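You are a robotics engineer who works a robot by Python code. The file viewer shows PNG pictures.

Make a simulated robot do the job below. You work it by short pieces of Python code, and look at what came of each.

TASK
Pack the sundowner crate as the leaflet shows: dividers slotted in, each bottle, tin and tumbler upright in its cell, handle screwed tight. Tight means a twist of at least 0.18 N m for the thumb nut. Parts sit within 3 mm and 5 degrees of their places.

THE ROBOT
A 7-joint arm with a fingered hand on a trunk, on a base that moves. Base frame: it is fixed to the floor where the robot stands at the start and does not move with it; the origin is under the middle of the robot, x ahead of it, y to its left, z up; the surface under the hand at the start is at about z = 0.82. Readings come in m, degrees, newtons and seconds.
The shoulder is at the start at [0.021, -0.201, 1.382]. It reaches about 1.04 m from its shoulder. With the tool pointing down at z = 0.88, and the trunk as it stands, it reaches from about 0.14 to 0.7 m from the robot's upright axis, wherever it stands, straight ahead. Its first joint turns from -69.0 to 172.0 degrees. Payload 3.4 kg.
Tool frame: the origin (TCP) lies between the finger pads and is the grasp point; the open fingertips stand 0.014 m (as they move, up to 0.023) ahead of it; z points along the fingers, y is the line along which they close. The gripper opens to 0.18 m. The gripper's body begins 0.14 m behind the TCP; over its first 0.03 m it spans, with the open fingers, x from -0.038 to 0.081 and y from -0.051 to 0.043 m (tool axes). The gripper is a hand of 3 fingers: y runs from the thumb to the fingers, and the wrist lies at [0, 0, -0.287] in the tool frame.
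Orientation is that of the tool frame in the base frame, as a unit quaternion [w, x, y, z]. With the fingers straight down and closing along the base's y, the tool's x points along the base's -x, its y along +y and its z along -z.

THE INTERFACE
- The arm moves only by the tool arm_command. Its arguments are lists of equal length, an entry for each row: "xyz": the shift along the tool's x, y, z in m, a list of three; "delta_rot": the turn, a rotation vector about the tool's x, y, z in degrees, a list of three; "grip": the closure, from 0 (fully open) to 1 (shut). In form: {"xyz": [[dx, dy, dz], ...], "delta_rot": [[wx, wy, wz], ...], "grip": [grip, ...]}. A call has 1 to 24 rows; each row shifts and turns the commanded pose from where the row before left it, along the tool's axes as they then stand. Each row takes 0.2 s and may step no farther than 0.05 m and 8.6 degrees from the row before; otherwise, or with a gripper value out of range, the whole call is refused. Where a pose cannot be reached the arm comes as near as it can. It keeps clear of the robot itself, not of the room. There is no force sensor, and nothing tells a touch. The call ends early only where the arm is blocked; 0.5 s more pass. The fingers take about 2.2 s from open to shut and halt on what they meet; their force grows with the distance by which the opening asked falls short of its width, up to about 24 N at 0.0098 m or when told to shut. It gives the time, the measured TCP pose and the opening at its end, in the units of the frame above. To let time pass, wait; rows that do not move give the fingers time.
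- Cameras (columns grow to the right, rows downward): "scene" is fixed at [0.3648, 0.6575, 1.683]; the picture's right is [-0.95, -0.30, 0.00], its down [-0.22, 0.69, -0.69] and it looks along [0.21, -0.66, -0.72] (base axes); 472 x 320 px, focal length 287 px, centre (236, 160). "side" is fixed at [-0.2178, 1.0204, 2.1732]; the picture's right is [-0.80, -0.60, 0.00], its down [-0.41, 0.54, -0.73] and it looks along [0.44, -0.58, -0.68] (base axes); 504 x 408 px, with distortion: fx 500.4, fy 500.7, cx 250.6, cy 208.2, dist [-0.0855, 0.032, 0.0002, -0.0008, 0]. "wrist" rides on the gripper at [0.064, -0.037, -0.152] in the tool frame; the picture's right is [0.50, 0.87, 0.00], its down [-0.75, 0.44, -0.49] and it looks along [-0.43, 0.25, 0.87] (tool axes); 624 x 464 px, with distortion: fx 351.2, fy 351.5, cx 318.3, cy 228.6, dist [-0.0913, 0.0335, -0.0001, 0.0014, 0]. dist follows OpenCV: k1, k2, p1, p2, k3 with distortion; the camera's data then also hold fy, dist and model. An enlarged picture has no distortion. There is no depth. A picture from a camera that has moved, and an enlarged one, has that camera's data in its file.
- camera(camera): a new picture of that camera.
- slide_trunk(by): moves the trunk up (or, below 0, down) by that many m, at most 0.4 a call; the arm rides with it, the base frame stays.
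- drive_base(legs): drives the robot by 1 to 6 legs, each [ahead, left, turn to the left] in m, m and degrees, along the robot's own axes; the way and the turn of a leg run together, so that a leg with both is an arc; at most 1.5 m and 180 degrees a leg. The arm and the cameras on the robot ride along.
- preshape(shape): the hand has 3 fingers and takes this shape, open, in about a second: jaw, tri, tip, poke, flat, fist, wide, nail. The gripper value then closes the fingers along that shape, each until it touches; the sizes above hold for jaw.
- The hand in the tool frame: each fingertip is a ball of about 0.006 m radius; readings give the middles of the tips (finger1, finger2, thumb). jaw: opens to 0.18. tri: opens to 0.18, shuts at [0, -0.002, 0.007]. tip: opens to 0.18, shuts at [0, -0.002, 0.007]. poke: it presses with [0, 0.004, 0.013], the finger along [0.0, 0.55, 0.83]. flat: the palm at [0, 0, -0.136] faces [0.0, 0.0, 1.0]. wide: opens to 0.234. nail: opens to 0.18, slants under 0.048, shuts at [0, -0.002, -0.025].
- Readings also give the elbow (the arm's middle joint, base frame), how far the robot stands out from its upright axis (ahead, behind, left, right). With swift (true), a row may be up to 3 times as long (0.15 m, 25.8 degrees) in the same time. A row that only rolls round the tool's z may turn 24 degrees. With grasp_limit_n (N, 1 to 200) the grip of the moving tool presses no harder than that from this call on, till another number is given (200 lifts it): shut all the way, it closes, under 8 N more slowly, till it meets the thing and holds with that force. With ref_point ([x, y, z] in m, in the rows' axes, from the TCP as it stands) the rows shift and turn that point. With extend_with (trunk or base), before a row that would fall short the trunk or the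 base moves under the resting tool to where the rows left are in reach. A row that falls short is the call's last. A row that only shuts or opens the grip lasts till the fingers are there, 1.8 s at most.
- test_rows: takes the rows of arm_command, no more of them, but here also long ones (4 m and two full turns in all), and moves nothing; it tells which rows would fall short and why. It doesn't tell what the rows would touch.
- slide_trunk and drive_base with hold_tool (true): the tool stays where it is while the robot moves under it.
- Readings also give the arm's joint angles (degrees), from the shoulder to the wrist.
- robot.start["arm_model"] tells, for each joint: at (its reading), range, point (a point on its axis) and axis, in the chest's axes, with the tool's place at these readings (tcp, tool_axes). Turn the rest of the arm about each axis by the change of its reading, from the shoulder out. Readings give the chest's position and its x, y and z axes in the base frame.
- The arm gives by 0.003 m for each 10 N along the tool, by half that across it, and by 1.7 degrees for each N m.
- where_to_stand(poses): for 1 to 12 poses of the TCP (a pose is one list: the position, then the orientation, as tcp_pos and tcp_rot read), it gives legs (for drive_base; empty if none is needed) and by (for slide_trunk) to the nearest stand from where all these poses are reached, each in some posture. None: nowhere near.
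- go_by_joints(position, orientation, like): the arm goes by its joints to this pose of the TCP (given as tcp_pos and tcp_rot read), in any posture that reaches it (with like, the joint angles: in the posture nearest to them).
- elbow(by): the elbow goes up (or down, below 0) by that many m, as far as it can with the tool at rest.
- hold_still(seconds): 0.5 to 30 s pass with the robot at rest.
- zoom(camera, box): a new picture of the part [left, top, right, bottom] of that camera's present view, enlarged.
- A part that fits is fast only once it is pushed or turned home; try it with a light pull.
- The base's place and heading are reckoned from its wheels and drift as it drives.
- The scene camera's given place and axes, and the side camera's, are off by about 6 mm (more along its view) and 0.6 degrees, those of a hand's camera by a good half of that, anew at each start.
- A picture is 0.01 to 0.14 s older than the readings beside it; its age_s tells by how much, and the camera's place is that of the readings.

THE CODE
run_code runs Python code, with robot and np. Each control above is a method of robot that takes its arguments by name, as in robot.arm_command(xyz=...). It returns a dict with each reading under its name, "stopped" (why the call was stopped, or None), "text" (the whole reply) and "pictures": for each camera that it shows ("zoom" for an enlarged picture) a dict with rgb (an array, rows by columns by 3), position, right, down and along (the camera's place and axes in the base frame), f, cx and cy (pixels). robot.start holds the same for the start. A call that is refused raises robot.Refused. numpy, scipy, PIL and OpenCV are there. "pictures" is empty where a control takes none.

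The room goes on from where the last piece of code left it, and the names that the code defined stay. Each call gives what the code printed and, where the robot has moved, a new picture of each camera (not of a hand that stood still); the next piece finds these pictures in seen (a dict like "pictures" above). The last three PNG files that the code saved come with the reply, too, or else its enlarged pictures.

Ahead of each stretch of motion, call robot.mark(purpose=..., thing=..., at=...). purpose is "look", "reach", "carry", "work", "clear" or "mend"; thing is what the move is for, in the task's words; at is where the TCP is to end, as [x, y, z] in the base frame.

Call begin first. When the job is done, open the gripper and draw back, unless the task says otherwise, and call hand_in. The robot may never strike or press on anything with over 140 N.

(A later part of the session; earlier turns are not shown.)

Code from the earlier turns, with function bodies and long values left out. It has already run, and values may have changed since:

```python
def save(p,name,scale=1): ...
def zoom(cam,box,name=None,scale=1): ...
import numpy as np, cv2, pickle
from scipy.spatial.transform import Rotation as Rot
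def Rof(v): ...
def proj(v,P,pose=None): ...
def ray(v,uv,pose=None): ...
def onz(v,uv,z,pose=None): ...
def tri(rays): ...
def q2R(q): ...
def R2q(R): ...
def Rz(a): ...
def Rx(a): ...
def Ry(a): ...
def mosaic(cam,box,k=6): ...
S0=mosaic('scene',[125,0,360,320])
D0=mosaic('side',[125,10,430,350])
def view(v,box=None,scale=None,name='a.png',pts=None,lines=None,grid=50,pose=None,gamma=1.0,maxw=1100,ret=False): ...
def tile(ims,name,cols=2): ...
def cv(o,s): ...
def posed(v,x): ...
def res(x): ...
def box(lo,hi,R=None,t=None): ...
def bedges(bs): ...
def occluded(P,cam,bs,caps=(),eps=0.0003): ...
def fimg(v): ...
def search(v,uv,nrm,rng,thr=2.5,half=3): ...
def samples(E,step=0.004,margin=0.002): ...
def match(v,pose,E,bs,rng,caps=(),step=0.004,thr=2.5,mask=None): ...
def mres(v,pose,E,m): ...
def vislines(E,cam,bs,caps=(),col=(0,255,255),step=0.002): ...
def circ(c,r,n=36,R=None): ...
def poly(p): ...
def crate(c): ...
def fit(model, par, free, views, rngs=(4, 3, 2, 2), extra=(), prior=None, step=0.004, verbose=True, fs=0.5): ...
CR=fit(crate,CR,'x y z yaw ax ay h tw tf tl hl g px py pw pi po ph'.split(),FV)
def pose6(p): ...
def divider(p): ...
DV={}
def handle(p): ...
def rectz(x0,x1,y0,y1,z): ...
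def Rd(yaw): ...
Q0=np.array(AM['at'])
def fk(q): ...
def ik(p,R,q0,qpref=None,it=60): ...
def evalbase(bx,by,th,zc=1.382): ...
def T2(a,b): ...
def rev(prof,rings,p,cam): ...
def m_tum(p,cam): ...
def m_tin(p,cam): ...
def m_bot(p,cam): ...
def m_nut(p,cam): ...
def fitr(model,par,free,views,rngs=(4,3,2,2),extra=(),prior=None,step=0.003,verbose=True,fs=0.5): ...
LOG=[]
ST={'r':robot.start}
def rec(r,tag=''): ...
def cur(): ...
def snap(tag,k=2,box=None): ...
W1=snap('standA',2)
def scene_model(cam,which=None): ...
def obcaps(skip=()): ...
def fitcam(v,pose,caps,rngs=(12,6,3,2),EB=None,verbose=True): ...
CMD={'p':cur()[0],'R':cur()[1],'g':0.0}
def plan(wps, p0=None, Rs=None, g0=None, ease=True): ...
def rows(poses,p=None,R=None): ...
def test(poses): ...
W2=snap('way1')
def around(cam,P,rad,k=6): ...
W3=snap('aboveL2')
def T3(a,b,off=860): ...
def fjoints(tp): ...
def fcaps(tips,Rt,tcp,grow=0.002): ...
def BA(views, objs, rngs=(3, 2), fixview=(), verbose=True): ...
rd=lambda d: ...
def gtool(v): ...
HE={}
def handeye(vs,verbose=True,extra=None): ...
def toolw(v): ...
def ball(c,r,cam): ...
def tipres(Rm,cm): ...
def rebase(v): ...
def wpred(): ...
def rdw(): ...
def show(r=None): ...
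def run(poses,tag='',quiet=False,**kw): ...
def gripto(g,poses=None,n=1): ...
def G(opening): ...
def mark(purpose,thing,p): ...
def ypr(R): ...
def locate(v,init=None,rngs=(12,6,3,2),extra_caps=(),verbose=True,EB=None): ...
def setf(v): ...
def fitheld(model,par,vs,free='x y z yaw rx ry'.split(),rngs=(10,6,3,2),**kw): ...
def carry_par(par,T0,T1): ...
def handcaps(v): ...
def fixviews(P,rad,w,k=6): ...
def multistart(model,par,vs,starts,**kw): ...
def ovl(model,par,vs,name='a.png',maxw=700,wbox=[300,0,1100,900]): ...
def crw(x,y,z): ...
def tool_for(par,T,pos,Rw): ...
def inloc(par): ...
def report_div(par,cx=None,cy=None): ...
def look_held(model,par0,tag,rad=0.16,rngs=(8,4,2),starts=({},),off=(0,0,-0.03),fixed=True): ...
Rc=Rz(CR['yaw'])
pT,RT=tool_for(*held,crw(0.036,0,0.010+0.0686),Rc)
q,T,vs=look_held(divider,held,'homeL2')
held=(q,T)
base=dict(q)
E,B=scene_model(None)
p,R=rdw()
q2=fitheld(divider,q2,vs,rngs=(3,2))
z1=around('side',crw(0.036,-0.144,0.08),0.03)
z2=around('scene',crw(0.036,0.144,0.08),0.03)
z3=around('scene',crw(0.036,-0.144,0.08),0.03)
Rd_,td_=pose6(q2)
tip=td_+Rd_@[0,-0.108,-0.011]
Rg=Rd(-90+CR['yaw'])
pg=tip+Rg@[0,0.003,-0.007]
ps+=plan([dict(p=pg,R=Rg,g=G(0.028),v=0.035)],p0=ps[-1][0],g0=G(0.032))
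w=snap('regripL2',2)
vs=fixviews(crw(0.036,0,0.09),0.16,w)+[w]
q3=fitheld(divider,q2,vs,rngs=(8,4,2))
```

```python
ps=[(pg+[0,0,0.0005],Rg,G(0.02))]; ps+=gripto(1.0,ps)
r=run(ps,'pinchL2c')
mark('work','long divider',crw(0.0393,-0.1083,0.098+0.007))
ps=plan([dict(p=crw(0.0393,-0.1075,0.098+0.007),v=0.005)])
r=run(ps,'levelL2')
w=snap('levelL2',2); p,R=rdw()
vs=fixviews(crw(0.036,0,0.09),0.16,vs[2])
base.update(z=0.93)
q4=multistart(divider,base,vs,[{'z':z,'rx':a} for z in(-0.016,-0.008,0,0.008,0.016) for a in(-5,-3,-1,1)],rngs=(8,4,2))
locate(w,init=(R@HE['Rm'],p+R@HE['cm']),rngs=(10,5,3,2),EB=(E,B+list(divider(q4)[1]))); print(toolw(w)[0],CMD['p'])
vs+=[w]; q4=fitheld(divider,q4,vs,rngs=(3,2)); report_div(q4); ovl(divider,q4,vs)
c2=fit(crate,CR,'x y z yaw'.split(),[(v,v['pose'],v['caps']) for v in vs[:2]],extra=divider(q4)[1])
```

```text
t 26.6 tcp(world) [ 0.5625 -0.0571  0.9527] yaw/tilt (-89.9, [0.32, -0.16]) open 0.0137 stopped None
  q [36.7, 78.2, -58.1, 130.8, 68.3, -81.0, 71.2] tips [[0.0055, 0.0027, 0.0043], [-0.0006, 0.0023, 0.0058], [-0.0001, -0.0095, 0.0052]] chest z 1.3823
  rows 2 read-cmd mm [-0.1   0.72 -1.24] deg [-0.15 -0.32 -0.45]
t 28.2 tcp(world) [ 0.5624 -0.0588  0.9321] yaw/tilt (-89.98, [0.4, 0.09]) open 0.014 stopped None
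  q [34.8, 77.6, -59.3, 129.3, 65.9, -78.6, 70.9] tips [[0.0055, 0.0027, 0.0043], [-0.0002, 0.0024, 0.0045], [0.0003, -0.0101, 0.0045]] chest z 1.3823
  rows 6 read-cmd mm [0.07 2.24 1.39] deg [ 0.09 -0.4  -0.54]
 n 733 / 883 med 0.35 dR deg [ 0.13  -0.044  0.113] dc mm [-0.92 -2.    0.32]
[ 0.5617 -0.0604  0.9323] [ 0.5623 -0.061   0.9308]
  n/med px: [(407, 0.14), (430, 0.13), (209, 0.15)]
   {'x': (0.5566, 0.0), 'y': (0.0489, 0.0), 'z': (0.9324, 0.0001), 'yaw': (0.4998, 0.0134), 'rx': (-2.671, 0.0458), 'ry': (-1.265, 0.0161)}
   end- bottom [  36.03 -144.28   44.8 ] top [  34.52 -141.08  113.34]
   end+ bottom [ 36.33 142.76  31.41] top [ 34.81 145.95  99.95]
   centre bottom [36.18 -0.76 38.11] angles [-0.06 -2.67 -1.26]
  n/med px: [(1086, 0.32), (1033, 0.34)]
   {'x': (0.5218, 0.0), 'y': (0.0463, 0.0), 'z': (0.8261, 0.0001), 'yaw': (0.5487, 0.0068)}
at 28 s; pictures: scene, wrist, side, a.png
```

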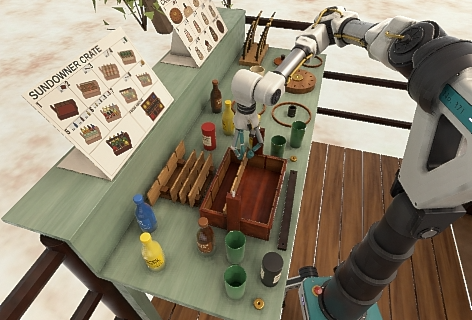

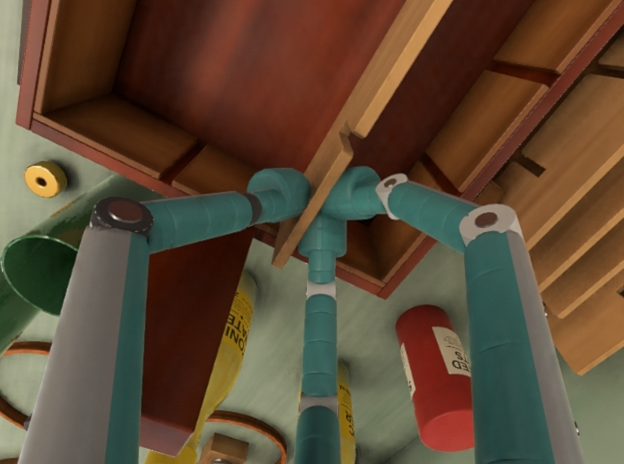

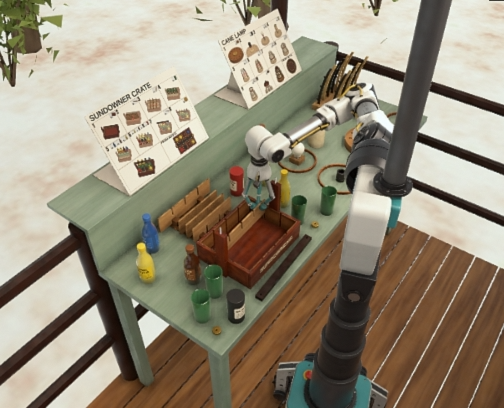

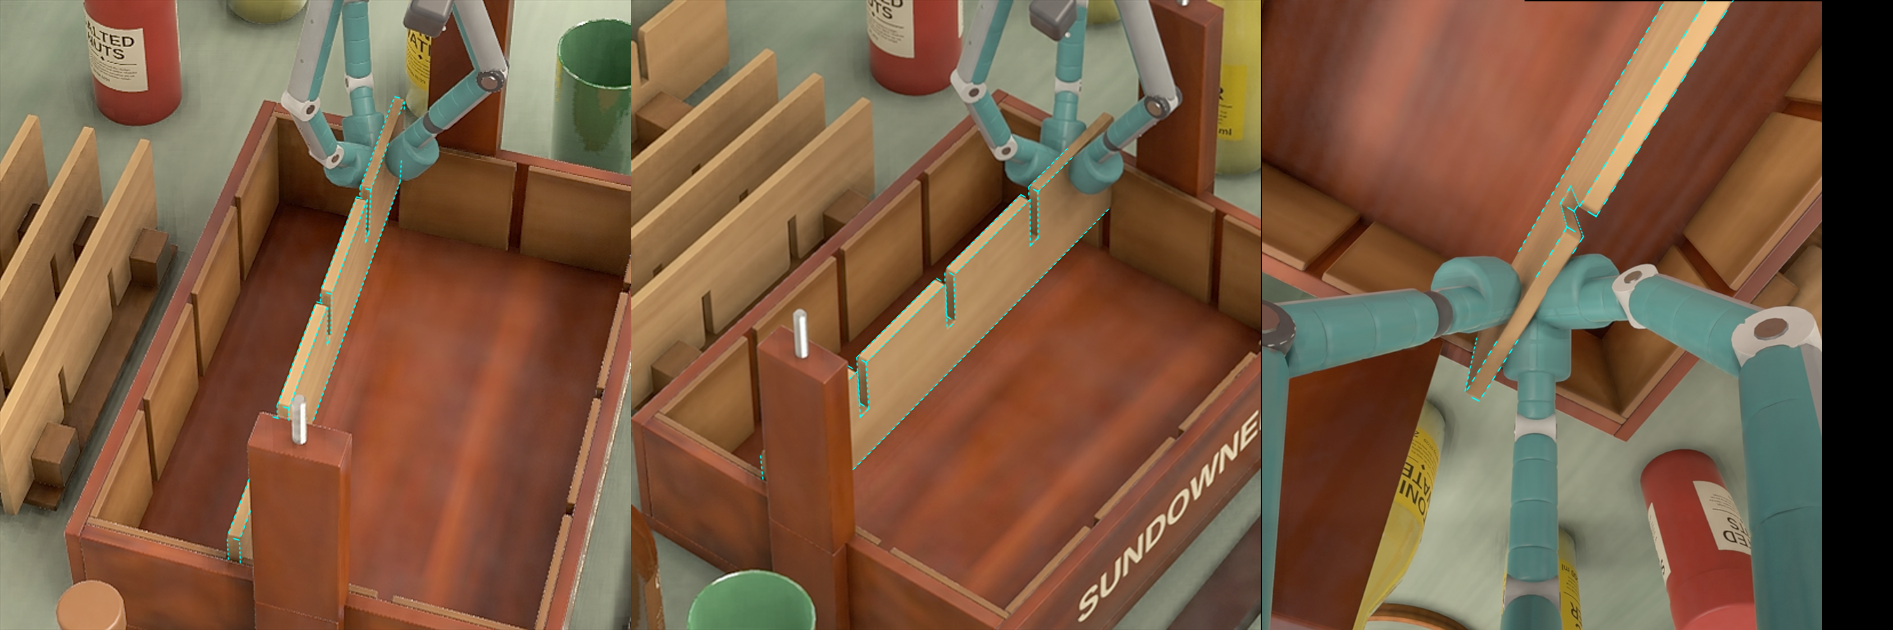

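```python
rebase(w)
pT=CMD['p']+[0.0012,-0.0015,-0.0345]
mark('work','long divider',pT)
r=run(plan([dict(p=pT,v=0.007)]),'homeL2b')
w=snap('homeL2b',2); p,R=rdw()
vs=fixviews(crw(0.036,0,0.06),0.16,vs[2])
base.update(z=0.9045)
q4=multistart(divider,base,vs,[{'z':z,'rx':a} for z in(0,0.006) for a in(-2,0,2)],rngs=(8,4,2))
locate(w,init=(R@HE['Rm'],p+R@HE['cm']),rngs=(10,5,3,2),EB=(E,B+list(divider(q4)[1]))); print(toolw(w)[0],CMD['p'])
vs+=[w]; q4=fitheld(divider,q4,vs,rngs=(3,2)); report_div(q4); ovl(divider,q4,vs)
```

```text
tool (vision) [ 0.5617 -0.0604  0.9323] (-89.86, [0.45, 0.22]) minus commanded: mm [-0.61  0.65  1.58] deg [ 0.22 -0.45 -0.42]
t 29.9 tcp(world) [ 0.5619 -0.0628  0.8994] yaw/tilt (-89.9, [0.32, 0.01]) open 0.0139 stopped None
  q [32.1, 75.8, -60.9, 126.1, 62.4, -75.6, 70.2] tips [[0.0055, 0.0027, 0.0043], [-0.0002, 0.0024, 0.0045], [0.0003, -0.0101, 0.0045]] chest z 1.3822
  rows 6 read-cmd mm [-0.95 -0.9   1.61] deg [-0.21  0.12 -0.03]
 n 509 / 621 med 0.49 dR deg [ 0.146 -0.071  0.054] dc mm [ 0.09 -0.86 -0.37]
[ 0.5623 -0.0632  0.899 ] [ 0.5629 -0.0619  0.8978]
  n/med px: [(331, 0.14), (417, 0.09), (189, 0.22)]
   {'x': (0.5574, 0.0), 'y': (0.0459, 0.0), 'z': (0.9047, 0.0001), 'yaw': (0.516, 0.0189), 'rx': (-0.0048, 0.0551), 'ry': (0.1002, 0.0179)}
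   end- bottom [  35.18 -144.21   10.3 ] top [  35.3  -144.21   78.93]
   end+ bottom [ 35.4  143.14  10.28] top [ 35.52 143.14  78.91]
   centre bottom [35.29 -0.54 10.29] angles [-0.04 -0.    0.1 ]
at 30 s; pictures: scene, wrist, side, a.png
```

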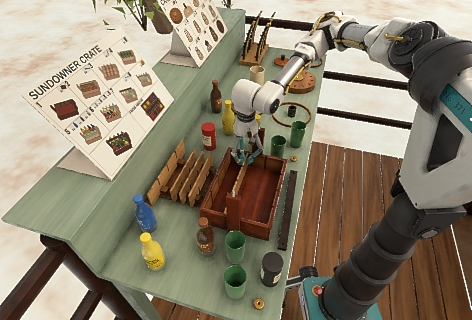

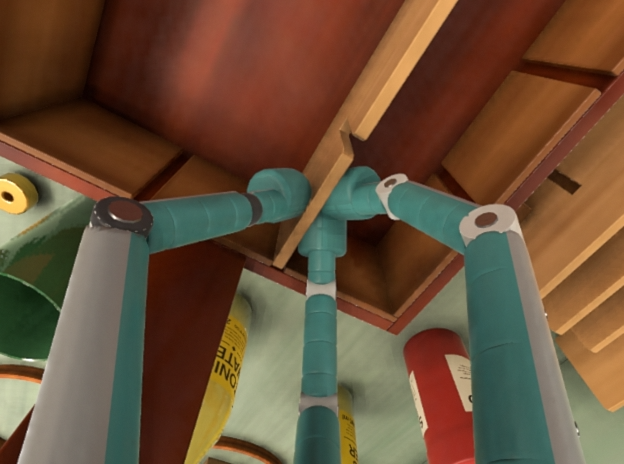

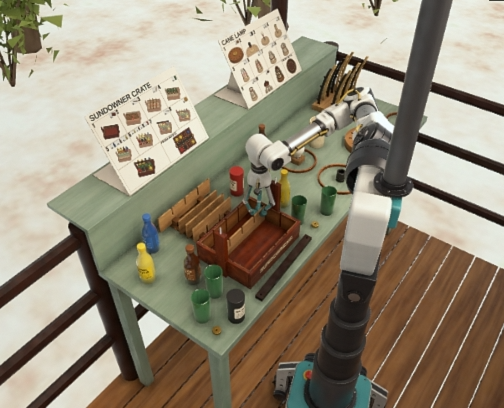

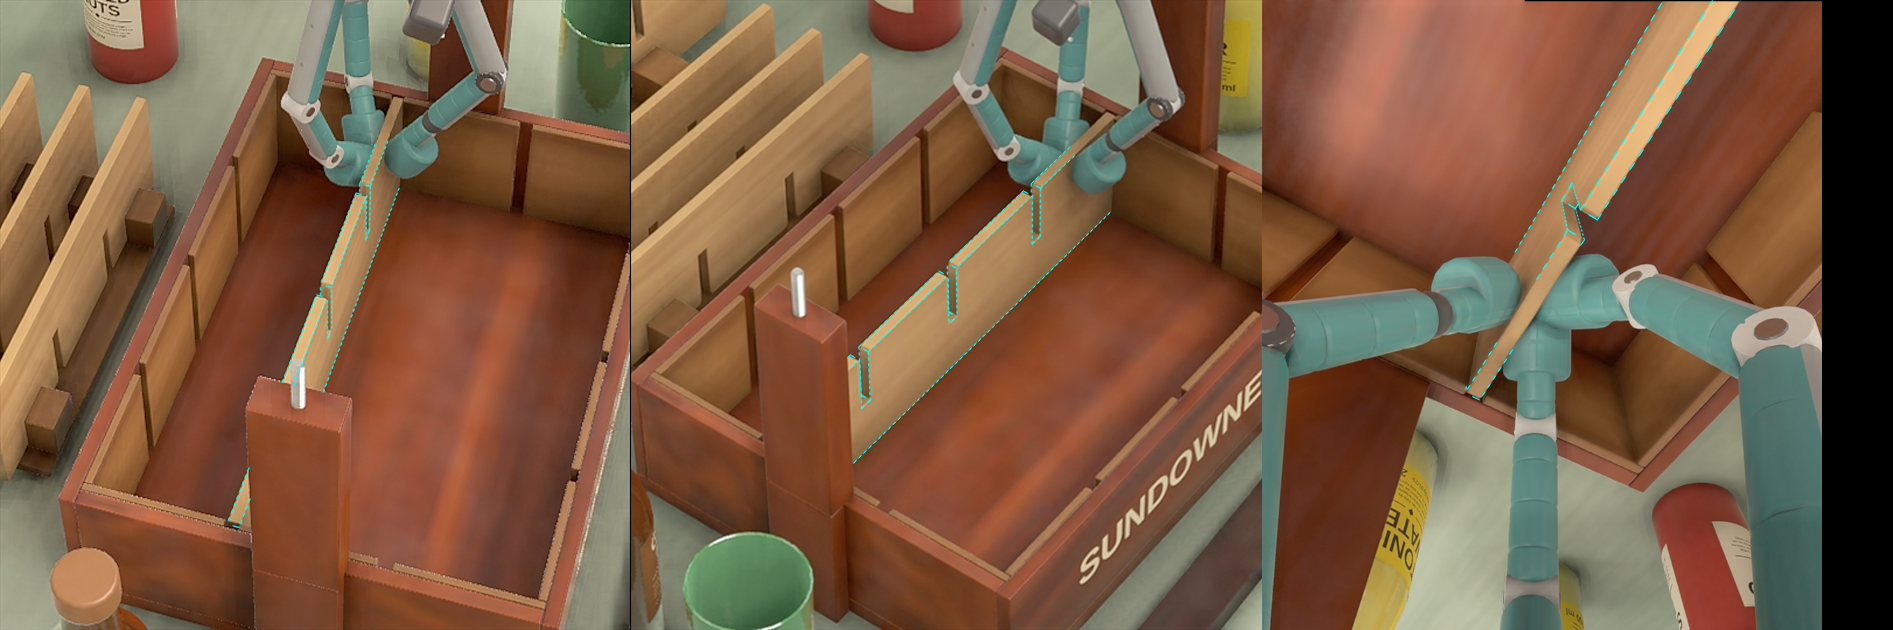

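```python
DV['L2']={**q4,'held':False}
def shelf(p):
    R=Rz(p['yaw']); t=np.array([p['x'],0.05,0])
    E=np.array([[(0,-0.5,p['z']),(0,0.38,p['z'])],[(p['dx'],-0.5,0.8258),(p['dx'],0.38,0.8258)]],float)@R.T+t
    return E,[]
for v in (S0,D0): v['caps']=obcaps()
SH=fit(shelf,dict(x=0.8675,z=1.033,yaw=0.55,dx=0.0),['x','z','yaw','dx'],[(v,v['pose'],v['caps']) for v in (S0,D0,W1,W2,W3)],rngs=(6,4,3),extra=scene_model(None)[1])
tile([view(v,ret=True,gamma=0.7,grid=0,pose=v['pose'],lines=vislines(shelf(SH)[0],v['pose'][1],scene_model(None)[1],v['caps']),maxw=900) for v in (W2,W3)],'a.png')
```

```text
Traceback (most recent call last):
  File "code43", line 7, in <module>
    SH=fit(shelf,dict(x=0.8675,z=1.033,yaw=0.55,dx=0.0),['x','z','yaw','dx'],[(v,v['pose'],v['caps']) for v in (S0,D0,W1,W2,W3)],rngs=(6,4,3),extra=scene_model(None)[1])
                                                                                           ~^^^^^^^^
KeyError: 'caps'
at 30 s; pictures: none, as the robot has not moved
```

```python
for v in (W1,W2,W3): setf(v); v['caps']=v['fcaps']+obcaps()
SH=fit(shelf,dict(x=0.8675,z=1.033,yaw=0.55,dx=0.0),['x','z','yaw','dx'],[(v,v['pose'],v['caps']) for v in (S0,D0,W1,W2,W3)],rngs=(6,4,3),extra=scene_model(None)[1])
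tile([view(v,ret=True,gamma=0.7,grid=0,pose=v['pose'],lines=vislines(shelf(SH)[0],v['pose'][1],scene_model(None)[1],v['caps']),maxw=900) for v in (W2,W3)],'a.png')
```

```text
n/med px: [(245, 0.12), (288, 0.24), (219, 0.11), (157, 0.47), (103, 0.44)]
   {'x': (0.8667, 0.0001), 'z': (1.0334, 0.0001), 'yaw': (0.5683, 0.0054), 'dx': (0.0022, 0.0001)}
at 30 s; pictures: a.png
```

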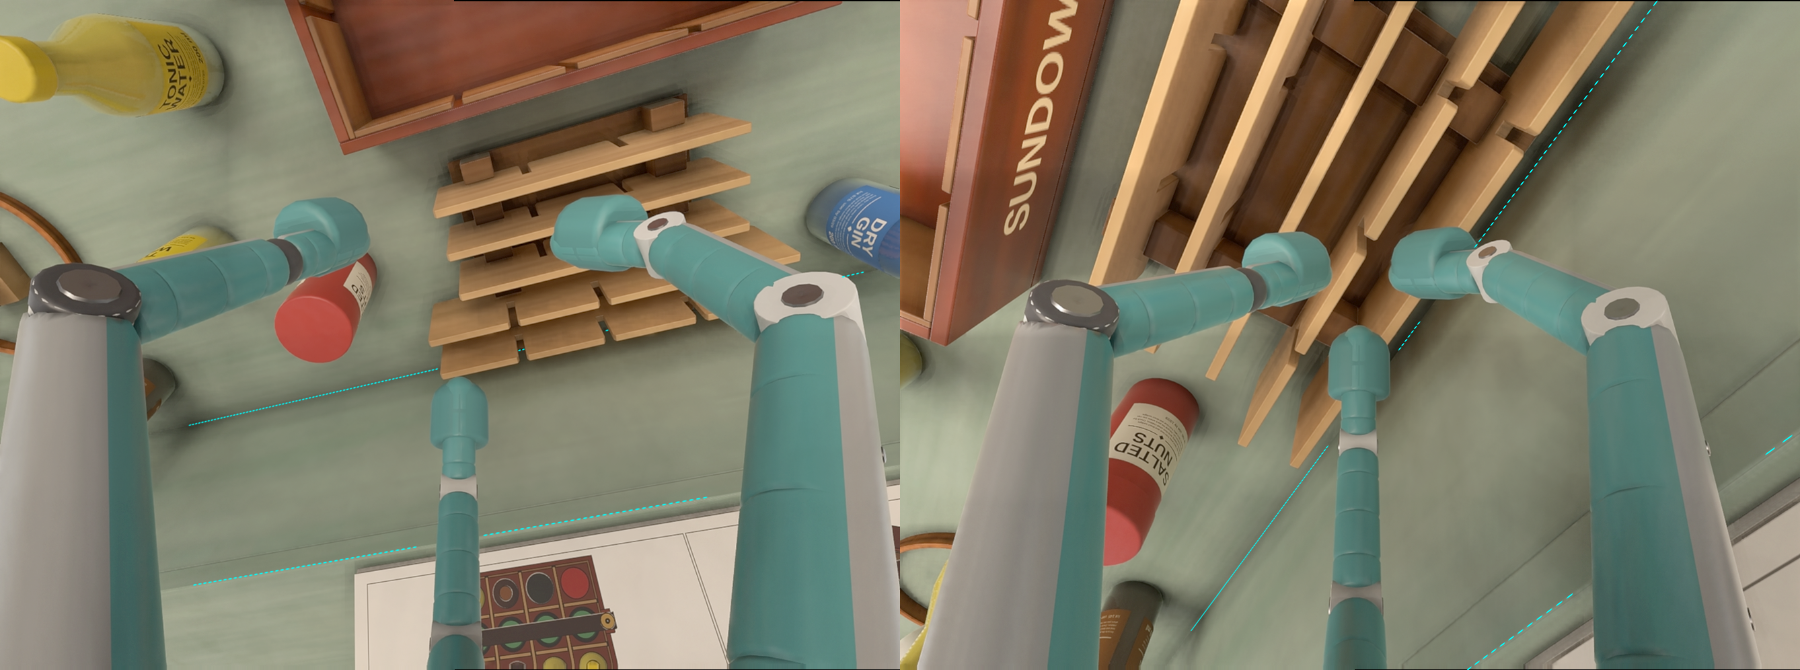

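```python
rebase(w)
p0=CMD['p'].copy()
mark('clear','long divider',p0+[0,0.01,0.04])
ps=[(p0+[0.0003,0.0007,0.0003],CMD['R'],1.0)]; ps+=gripto(G(0.0215),ps)
d=DV['L1']; Rg=Rz(d['yaw'])@Ry(-11)@Rd(-90)
tip=pose6(d)[1]+pose6(d)[0]@[0,0.017,-0.011]
pg=tip+Rg@[0,0.0042,-0.007]; print(pg)
ps+=plan([dict(p=p0+[0,0.005,0.05],v=0.03,b=0.025),dict(p=pg+[-0.045,0,0.06],R=Rg,b=0.03),dict(p=pg+[-0.003,0,0.028],v=0.025)],p0=ps[-1][0],g0=G(0.0215))
r=run(ps[:3],'releaseL2',quiet=True) if False else None
mark('reach','long divider',pg)
r=run(ps,'aboveL1')
w=snap('aboveL1',2); locate(w,rngs=(10,5,3,2)); rebase(w)
vs=fixviews(crw(0.036,0,0.06),0.16,w)
q4=fitheld(divider,DV['L2'],vs,rngs=(3,2)); report_div(q4); DV['L2']=q4
Sh=around('scene',CMD['p']+[0,0,0.05],0.1); view(Sh,name='a.png',gamma=0.7,grid=0,maxw=800)
```

```text
tool (vision) [ 0.5623 -0.0632  0.899 ] (-89.84, [0.39, 0.15]) minus commanded: mm [-0.61 -1.35  1.11] deg [-0.07  0.05  0.02]
[0.8326 0.0659 0.897 ]
t 33.7 tcp(world) [0.8297 0.0683 0.9203] yaw/tilt (-89.08, [10.81, -0.43]) open 0.0225 stopped None
  q [55.5, 40.4, -62.9, 79.0, 55.1, -81.8, 52.6] tips [[0.0148, 0.0095, 0.0062], [-0.014, 0.0078, 0.0066], [-0.0008, -0.0171, 0.008]] chest z 1.3816
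  rows 13 read-cmd mm [ 0.15  2.4  -4.71] deg [-0.6   0.13  0.3 ]
 n 734 / 799 med 0.29 dR deg [-0.399  0.201  0.344] dc mm [-0.22  2.78 -5.07]
  tool (vision) [0.8292 0.0682 0.9201] (-89.06, [10.73, -0.22]) minus commanded: mm [-0.31  2.21 -4.84] deg [-0.4   0.2   0.34]
  n/med px: [(324, 0.06), (396, 0.06)]
   {'x': (0.5577, 0.0), 'y': (0.047, 0.0001), 'z': (0.9046, 0.0001), 'yaw': (0.5768, 0.0236), 'rx': (0.0772, 0.0571), 'ry': (0.1116, 0.0263)}
   end- bottom [  35.64 -143.03   10.04] top [  35.77 -143.12   78.67]
   end+ bottom [ 35.54 144.32  10.42] top [ 35.68 144.23  79.06]
   centre bottom [35.59  0.65 10.23] angles [0.02 0.08 0.11]
at 34 s; pictures: scene, wrist, side, a.png
```

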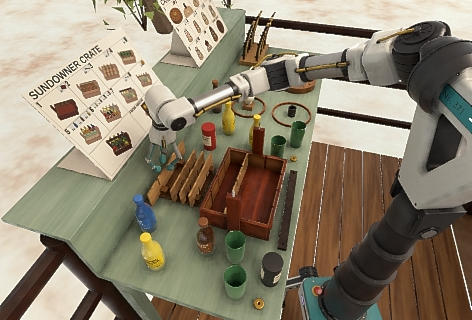

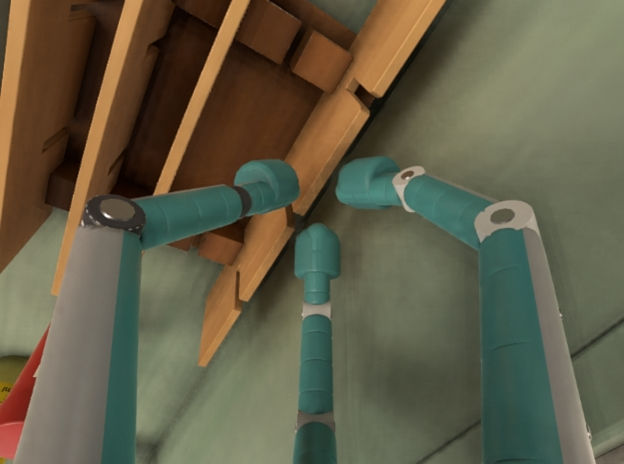

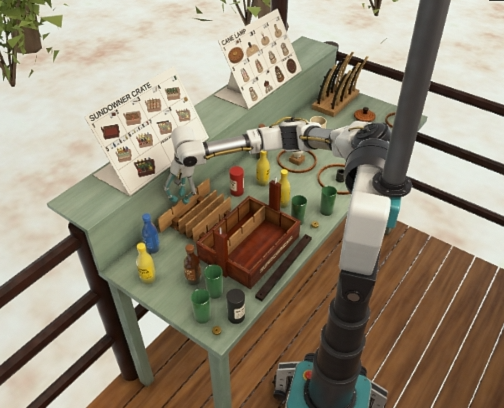

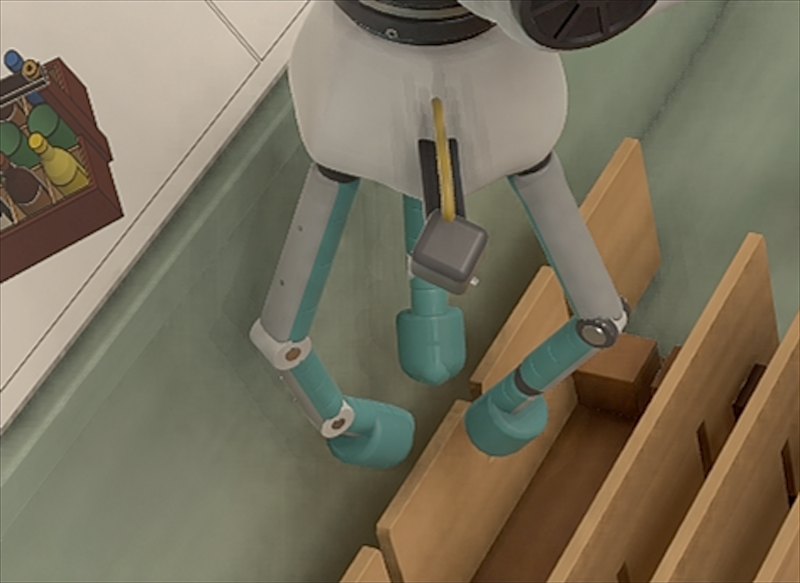

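```python
PURE=dict(p=CMD['p']-np.array([-0.1,1.5,-0.75])/1000,R=Rot.from_rotvec(-np.radians([-0.12,-0.06,0.1])).as_matrix()@CMD['R'])
def unbase(): CMD.update(p=PURE['p'].copy(),R=PURE['R'].copy())
def rebase(v,quiet=False):
    p,R=toolw(v); CMD.update(p=p,R=R)
    if not quiet: print('  tool (vision)',p,ypr(R),'minus commanded: mm',((p-PURE['p'])*1000).round(2),'deg',np.degrees(Rot.from_matrix(R@PURE['R'].T).as_rotvec()).round(2))
def run(poses,tag='',quiet=False,**kw):
    for k in range(0,len(poses),24):
        ch=poses[k:k+24]; rw=rows(ch); r=rec(robot.arm_command(**rw,**kw),tag)
        for x,d_ in zip(rw['xyz'],rw['delta_rot']):
            PURE['p']=PURE['p']+PURE['R']@x; PURE['R']=PURE['R']@Rot.from_rotvec(np.radians(d_)).as_matrix()
        CMD.update(p=ch[-1][0].copy(),R=ch[-1][1].copy(),g=ch[-1][2])
        LOG[-1][1]['cmd']=(CMD['p'].copy(),CMD['R'].copy(),CMD['g']); LOG[-1][1]['pure']=(PURE['p'].copy(),PURE['R'].copy())
        if r['stopped']: print('STOPPED',r['text']); raise RuntimeError('stopped')
    p,R=rdw()
    if not quiet:
        show(); print('  rows',len(poses),'read-commanded mm',((p-PURE['p'])*1000).round(2),'deg',np.degrees(Rot.from_matrix(R@PURE['R'].T).as_rotvec()).round(2))
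    return r
def rpred():
    p,R=rdw(); return R@HE['Rm'],p+R@HE['cm']
ps=plan([dict(p=pg+[0,0,0.012],R=Rg,v=0.012,b=0.003),dict(p=pg+[0,0,-0.0005],v=0.008)]); ps+=gripto(1.0,ps)
r=run(ps,'closeL1')
w=snap('closeL1',2); E0,B0=scene_model(None); DV['L1']['held']=True
locate(w,rngs=(10,5,3,2),EB=(scene_model(None)[0],B0)); rebase(w)
vs=fixviews(pg-[0,0.017,0.03],0.16,w)+[w]
q=fitheld(divider,DV['L1'],vs); held=(q,toolw(w)); ovl(divider,q,vs)
```

```text
t 36.0 tcp(world) [0.8345 0.0669 0.8966] yaw/tilt (-89.73, [11.04, 0.24]) open 0.0044 stopped None
  q [54.0, 39.6, -63.0, 76.5, 54.2, -78.8, 52.1] tips [[0.0057, 0.0046, 0.0071], [-0.0058, 0.0043, 0.008], [0.0008, -0.0133, 0.0077]] chest z 1.3816
  rows 5 read-commanded mm [ 1.87  2.42 -0.65] deg [ 0.07 -0.17 -0.17]
 n 335 / 372 med 0.28 dR deg [ 0.306 -0.114 -0.21 ] dc mm [-0.25 -0.39  0.78]
  tool (vision) [0.8323 0.0661 0.897 ] (-89.68, [11.04, 0.37]) minus commanded: mm [-0.28  1.56 -0.18] deg [ 0.19 -0.17 -0.11]
  n/med px: [(413, 0.15), (545, 0.23), (449, 0.19)]
   {'x': (0.8285, 0.0), 'y': (0.0486, 0.0), 'z': (0.9, 0.0001), 'yaw': (0.5027, 0.0106), 'rx': (0.002, 0.0234), 'ry': (-1.282, 0.0171)}
at 36 s; pictures: scene, wrist, side, a.png
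```

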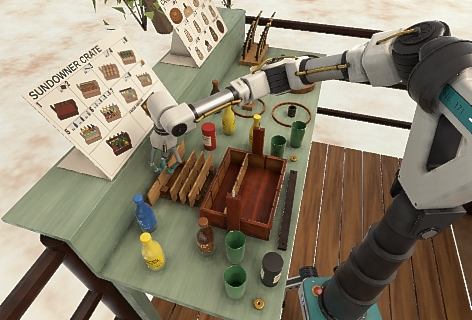

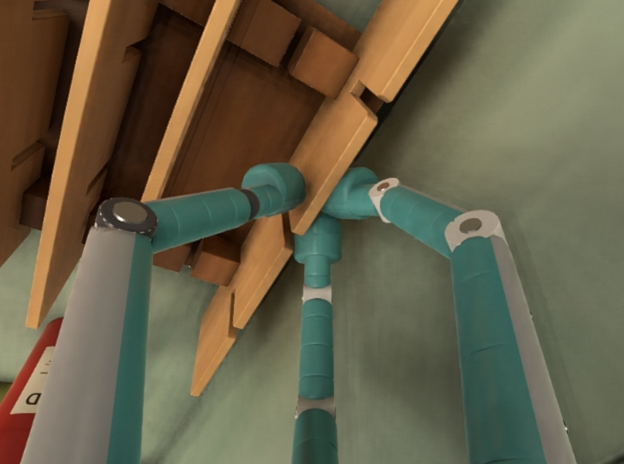

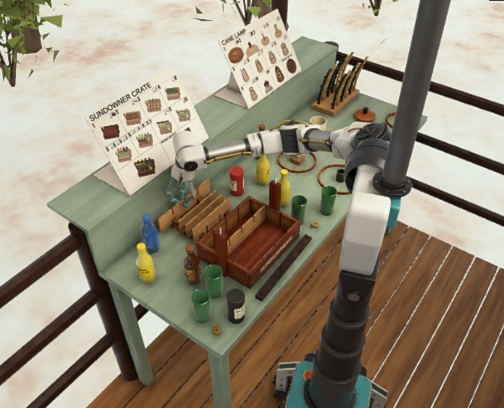

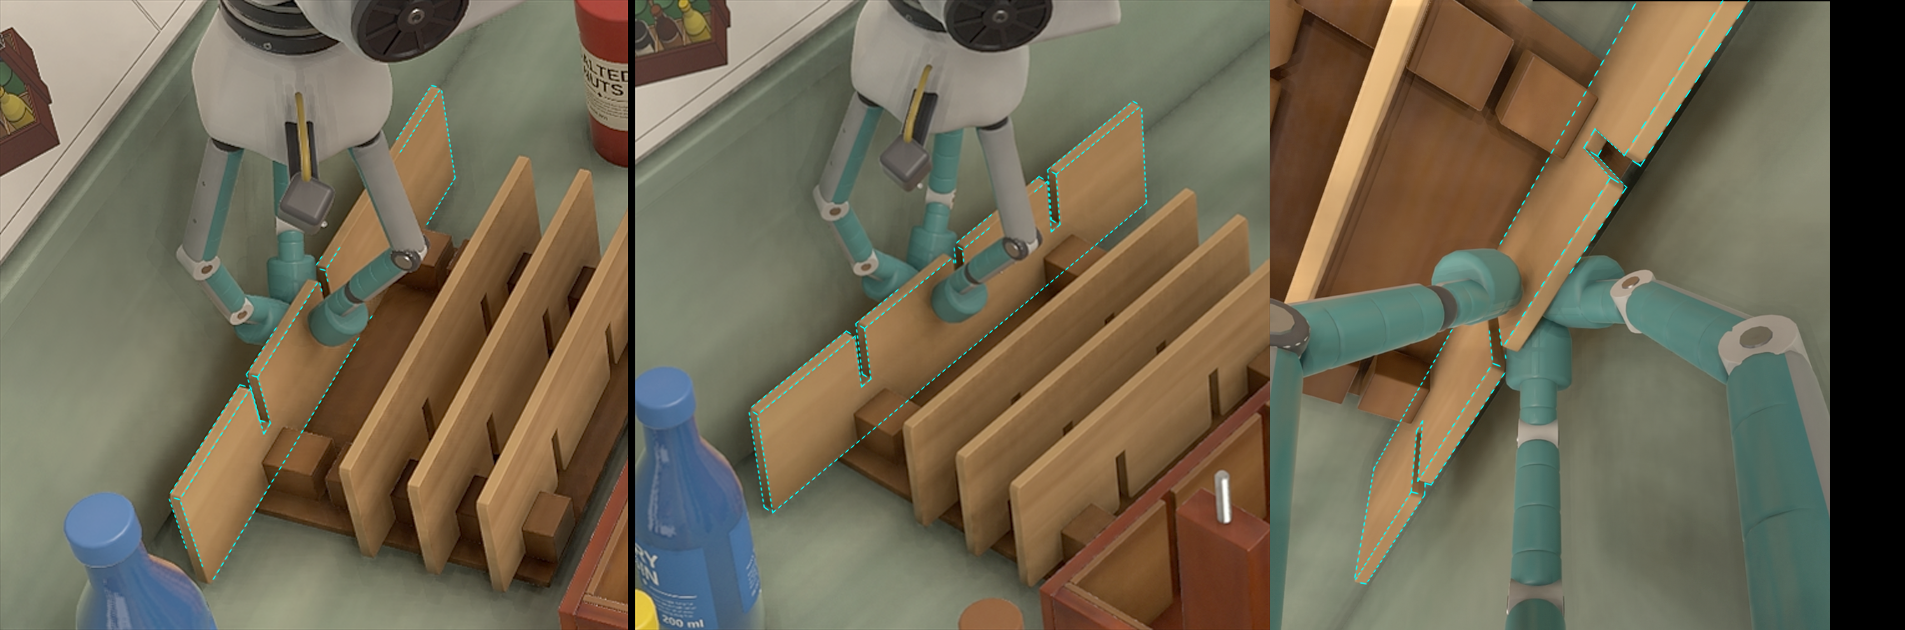

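```python
p0=CMD['p'].copy()
Rh=Rz(CR['yaw'])@Ry(-3)@Rd(-90)
pH=crw(-0.036+0.003-0.006,0.017,CR['h']+0.0655+0.024)
mark('carry','long divider',crw(-0.033,0.017,0.072))
ps=plan([dict(p=p0+[0.0005,0,0.008],v=0.008,b=0.002),dict(p=p0+[0,0,0.033],v=0.014,b=0.005),dict(p=p0+[-0.012,0,0.10],v=0.035,b=0.02),dict(p=[0.60,pH[1],1.14],R=Rh,b=0.04),dict(p=[pH[0]-0.004,pH[1],1.145],b=0.02),dict(p=pH,v=0.04)])
print(len(ps)); test(ps)
```

```text
18
would fall short: row 14 (row 14: joint 4 at its end (1 is at the shoulder); short by 0.032 m and 0.0 degrees; another posture of the arm reaches the last pose; with extend_with the robot looks for a place from which the rows are in reach)
fingertips at the last pose, as now bent (base frame): [[0.487, 0.068, 0.982], [0.487, 0.057, 0.983], [0.47, 0.063, 0.982]]
at 36 s; pictures: scene, wrist, side
```

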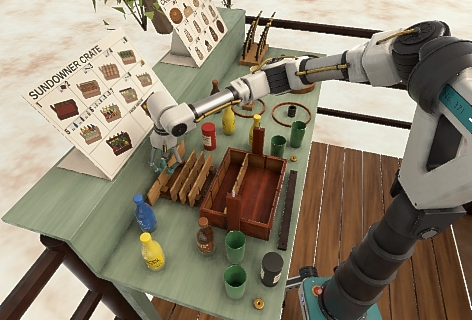

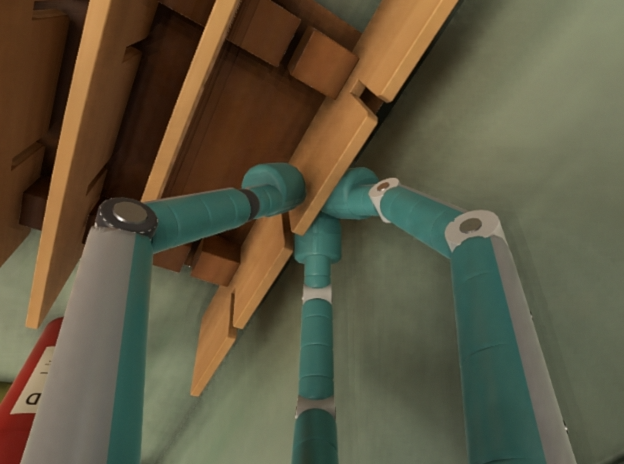

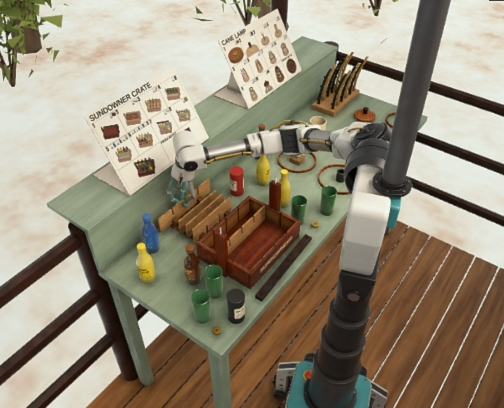

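```python
def boxdist(P,b):
    c,R,h=b; o=np.abs((P-c)@R)-h; return np.linalg.norm(np.maximum(o,0),axis=1)+np.minimum(o.max(1),0)
def dense(poses,n=5):
    out=[]; p,R=CMD['p'],CMD['R']
    for q,Q,g in poses:
        rv=Rot.from_matrix(R.T@Q).as_rotvec()
        for u in np.linspace(0,1,n+1)[1:]: out.append((p+(q-p)*u,R@Rot.from_rotvec(rv*u).as_matrix(),g))
        p,R=q,Q
    return out
def wp(xl,yl,z,yaw,tilt=-2,**kw):
    R=Rz(CR['yaw']+yaw)@Ry(tilt)@Rd(-90); p=crw(xl,yl,0); p[2]=z
    return dict(p=p+Rz(CR['yaw']+yaw)@[0.003,0.017,0],R=R,**kw)
ps=plan([dict(p=p0+[0.0005,0,0.008],v=0.008,b=0.002),dict(p=p0+[0,0,0.033],v=0.014,b=0.005),dict(p=p0+[-0.012,0,0.10],v=0.035,b=0.02),
 wp(0.11,-0.004,1.0,28,b=0.01),wp(-0.012,0.004,0.998,28,b=0.005,v=0.04),wp(-0.040,0.016,0.996,12,b=0.003,w=7),wp(-0.043,0.014,0.994,0,b=0.003,w=7),wp(-0.040,0,0.99,0,v=0.015)])
print(len(ps)); test(ps)
posts=crate(CR)[1][-4:-2]
loc=np.array([[-0.017+s*0.1437,-0.003+u*0.003,z] for s in(-1,1) for u in(-1,1) for z in(0,0.066)])
for p,R,g in dense(ps,2)[14:]:
    P=p+loc@R.T; print(np.round(Rc.T@(p-crw(0,0,0)),3),ypr(R)[0],[round(boxdist(P,b).min()*1000) for b in posts],end=' | ')
```

```text
18
every row is in reach
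fingertips at the last pose, as now bent (base frame): [[0.489, 0.068, 0.978], [0.489, 0.057, 0.978], [0.472, 0.063, 0.977]]
[0.191 0.014 0.173] -73.97 [208, 132] | [0.168 0.014 0.173] -70.65 [195, 103] | [0.145 0.013 0.174] -67.34 [181, 74] | [0.123 0.013 0.174] -64.03 [167, 48] | [0.102 0.013 0.174] -62.74 [149, 29] | [0.081 0.014 0.174] -61.44 [132, 19] | [0.061 0.015 0.174] -61.44 [112, 17] | [0.041 0.017 0.173] -61.44 [93, 16] | [0.021 0.018 0.173] -61.44 [74, 22] | [0.001 0.019 0.173] -61.44 [56, 39] | [-0.011  0.021  0.172] -63.28 [40, 46] | [-0.023  0.023  0.172] -65.12 [27, 53] | [-0.028  0.026  0.171] -68.59 [20, 51] | [-0.033  0.029  0.171] -72.06 [19, 49] | [-0.037  0.031  0.17 ] -75.54 [19, 45] | [-0.04   0.033  0.17 ] -79.01 [19, 41] | [-0.04   0.032  0.169] -82.48 [18, 34] | [-0.04   0.032  0.169] -85.95 [19, 26] | [-0.039  0.028  0.168] -87.7 [18, 21] | [-0.039  0.024  0.166] -89.44 [19, 17] | [-0.038  0.021  0.165] -89.44 [17, 16] | [-0.037  0.017  0.164] -89.44 [15, 15] |
at 36 s; pictures: scene, wrist, side
```

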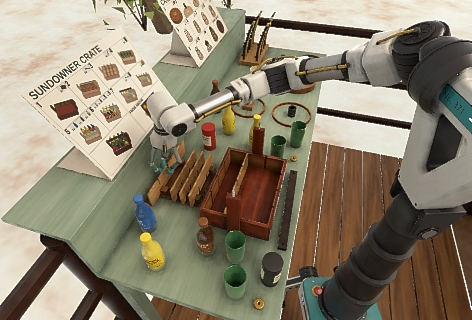

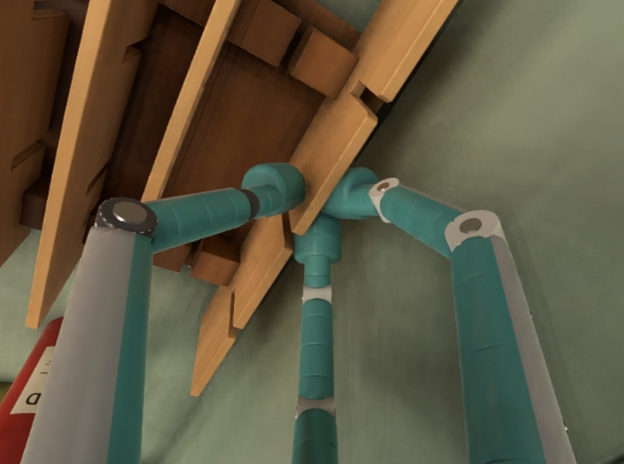

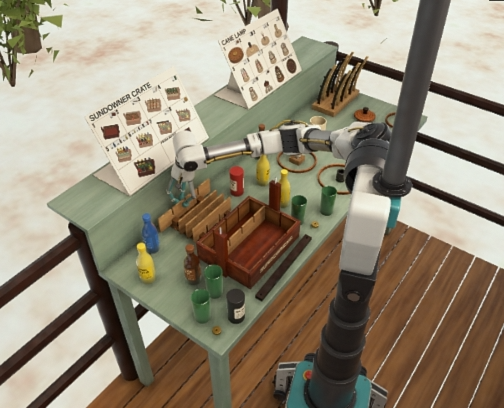

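```python
ps=plan([dict(p=p0+[0.0005,0,0.008],v=0.008,b=0.002),dict(p=p0+[0,0,0.033],v=0.014,b=0.005),dict(p=p0+[-0.012,0,0.10],v=0.035,b=0.02),wp(0.11,-0.004,1.0,28)])
r=run(ps,'carryL1')
q,T,vs=look_held(divider,held,'carryL1',starts=[{'rx':a,'ry':-b,'x':-0.0001*b} for a in(1,3) for b in(0,4,8,12)]); held=(q,T)
report_div(q); ovl(divider,q,vs)
```

```text
t 38.6 tcp(world) [0.6276 0.0593 0.9996] yaw/tilt (-61.31, [1.63, 0.5]) open 0.0063 stopped None
  q [51.6, 58.3, -59.9, 121.0, 69.7, -95.8, 47.5] tips [[0.0024, 0.0029, 0.0069], [-0.0033, 0.0027, 0.0072], [0.0003, -0.0095, 0.005]] chest z 1.3816
  rows 10 read-commanded mm [ 0.55  1.38 -1.26] deg [-0.27 -0.05  0.02]
 n 1042 / 1217 med 0.38 dR deg [-0.393  0.084  0.085] dc mm [ 0.61  0.76 -0.41]
  n/med px: [(458, 0.23), (340, 0.21), (452, 0.14)]
   {'x': (0.6337, 0.0), 'y': (0.0429, 0.0), 'z': (1.0044, 0.0), 'yaw': (27.6508, 0.0061), 'rx': (1.7007, 0.0241), 'ry': (8.1841, 0.0164)}
  slip in hand: {'x': 1.39, 'y': 0.42, 'z': 0.84, 'yaw': -1.19, 'rx': 2.28, 'ry': 0.09}
  tool (vision) [0.627  0.0594 0.9998] (-61.35, [1.67, 0.55]) minus commanded: mm [-0.15  1.53 -1.08] deg [-0.22 -0.09 -0.03]
   end- bottom [ 167.47 -134.75  106.21] top [ 177.12 -132.09  174.34]
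   end+ bottom [ 36.69 120.91 114.74] top [ 46.34 123.57 182.87]
   centre bottom [102.08  -6.92 110.48] angles [27.09  1.7   8.18]
at 39 s; pictures: scene, wrist, side, a.png
```

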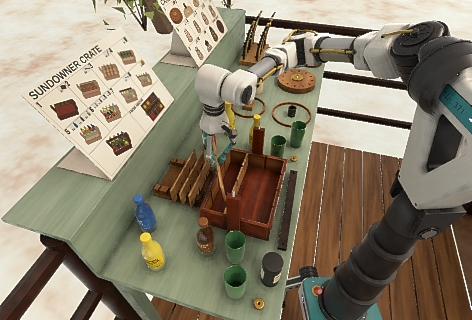

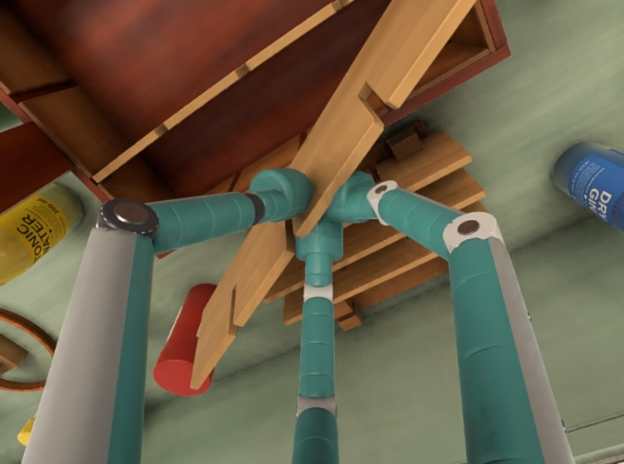

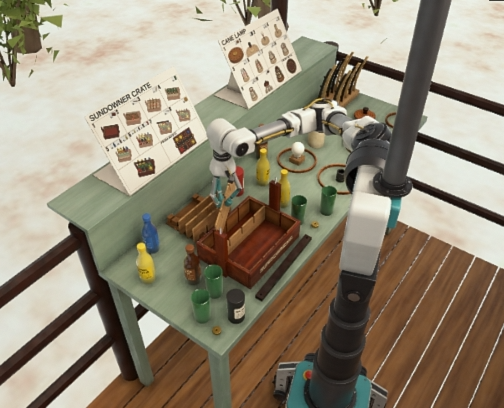

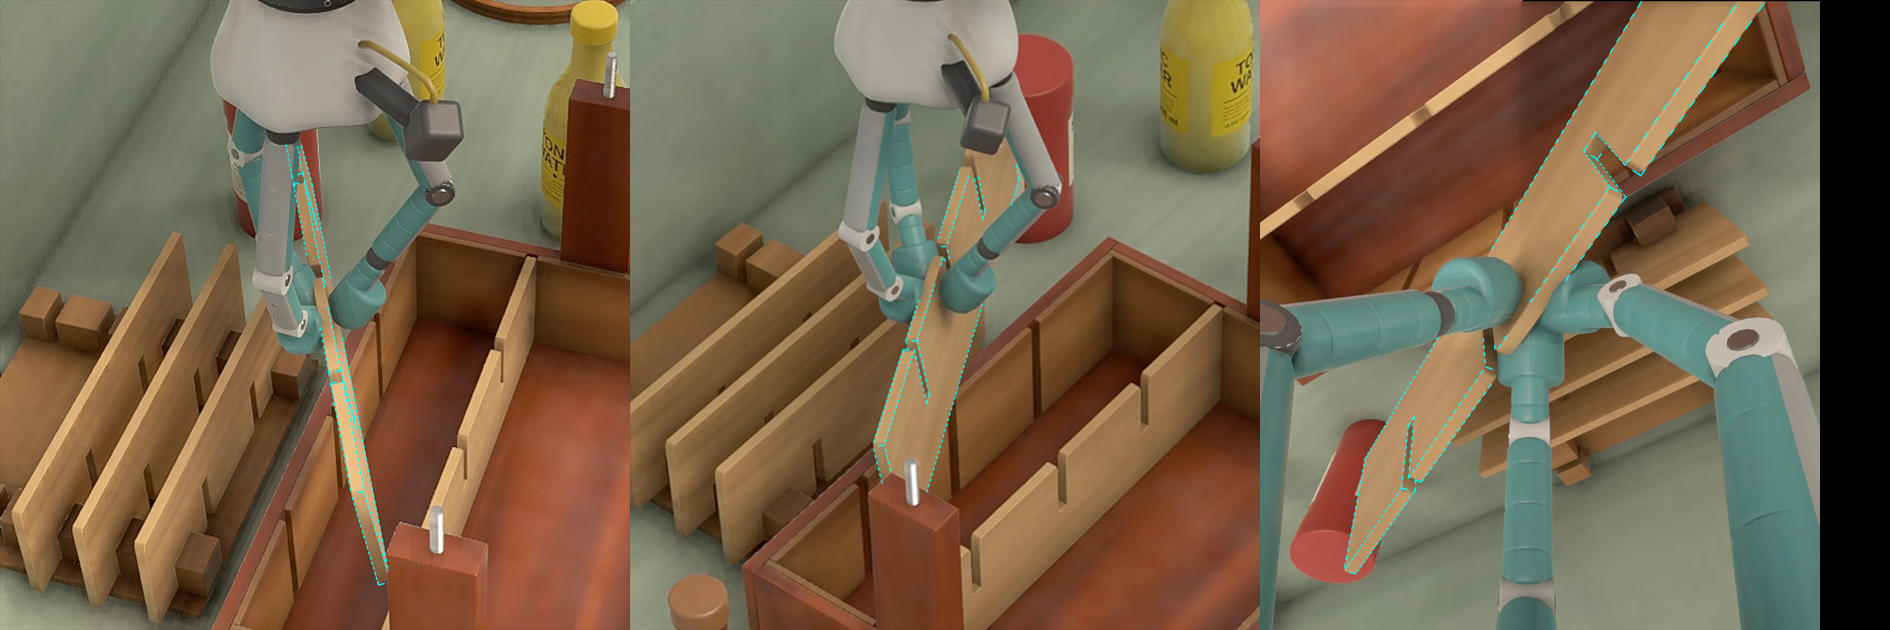

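```python
def dpath(specs):
    wps=[]
    for xl,yl,zl,yaw,kw in specs:
        p,R=tool_for(*held,crw(xl,yl,zl),Rz(CR['yaw']+yaw)@Rx(-0.5)); wps.append(dict(p=p,R=R,**kw))
    return plan(wps)
def clear_report(ps):
    out=[]
    for p,R,g in dense(ps,2):
        par=carry_par(held[0],held[1],(p,R)); Rq,t=pose6(par)
        P=t+np.array([[u*0.003,s*0.1437,z] for s in(-1,1) for u in(-1,1) for z in(0,-0.069)])@Rq.T
        out.append(min(round(boxdist(P,b).min()*1000) for b in posts))
    print(out)
psA=dpath([(-0.012,0.004,0.174,28,dict(b=0.005,v=0.04)),(-0.040,0.016,0.172,12,dict(b=0.003,w=7)),(-0.042,0.014,0.17,0,dict(b=0.003,w=7)),(-0.036,0,0.162,0,dict(v=0.015))])
test(psA); clear_report(psA)
psB=dpath([(0.03,0.0,0.178,75,dict(b=0.02)),(-0.012,-0.004,0.174,152,dict(b=0.005)),(-0.040,-0.016,0.172,168,dict(b=0.003,w=7)),(-0.042,-0.014,0.17,180,dict(b=0.003,w=7)),(-0.036,0,0.162,180,dict(v=0.015))])
print(len(psB)); test(psB); clear_report(psB)
for q4_ in (130,135,140,144):
    qq=Q0.copy(); qq[3]=q4_; pts=fk(qq)[2]; print(q4_,np.linalg.norm(pts[5]-pts[1]))
print(fk(np.array(ST['r']['joint angles']))[2][[1,5]])
```

```text
would fall short: row 4, 6 (row 4: joint 4 at its end (1 is at the shoulder); short by 0.018 m and 1.0 degrees; another posture of the arm reaches the last pose; with extend_with the robot looks for a place from which the rows are in reach)
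fingertips at the last pose, as now bent (base frame): [[0.492, 0.067, 0.972], [0.492, 0.06, 0.973], [0.48, 0.063, 0.972]]
[25, 22, 18, 17, 17, 29, 43, 37, 26, 19, 19, 19, 18, 18, 18, 22, 19, 16, 15, 13]
22
every row is in reach
fingertips at the last pose, as now bent (base frame): [[0.479, 0.026, 0.972], [0.479, 0.033, 0.973], [0.491, 0.029, 0.972]]
[28, 28, 30, 36, 42, 48, 58, 69, 82, 95, 108, 122, 134, 146, 156, 165, 172, 165, 158, 151, 144, 136, 129, 121, 114, 106, 99, 92, 83, 71, 59, 47, 35, 24, 19, 19, 18, 18, 17, 20, 18, 16, 15, 13]
130 0.4342020448175043
135 0.4068895465445691
140 0.3788083059096121
144 0.3558266140349524
[[ 0.0182 -0.1921  0.0018]
 [ 0.4815 -0.2643 -0.0924]]
at 39 s; pictures: scene, wrist, side
```

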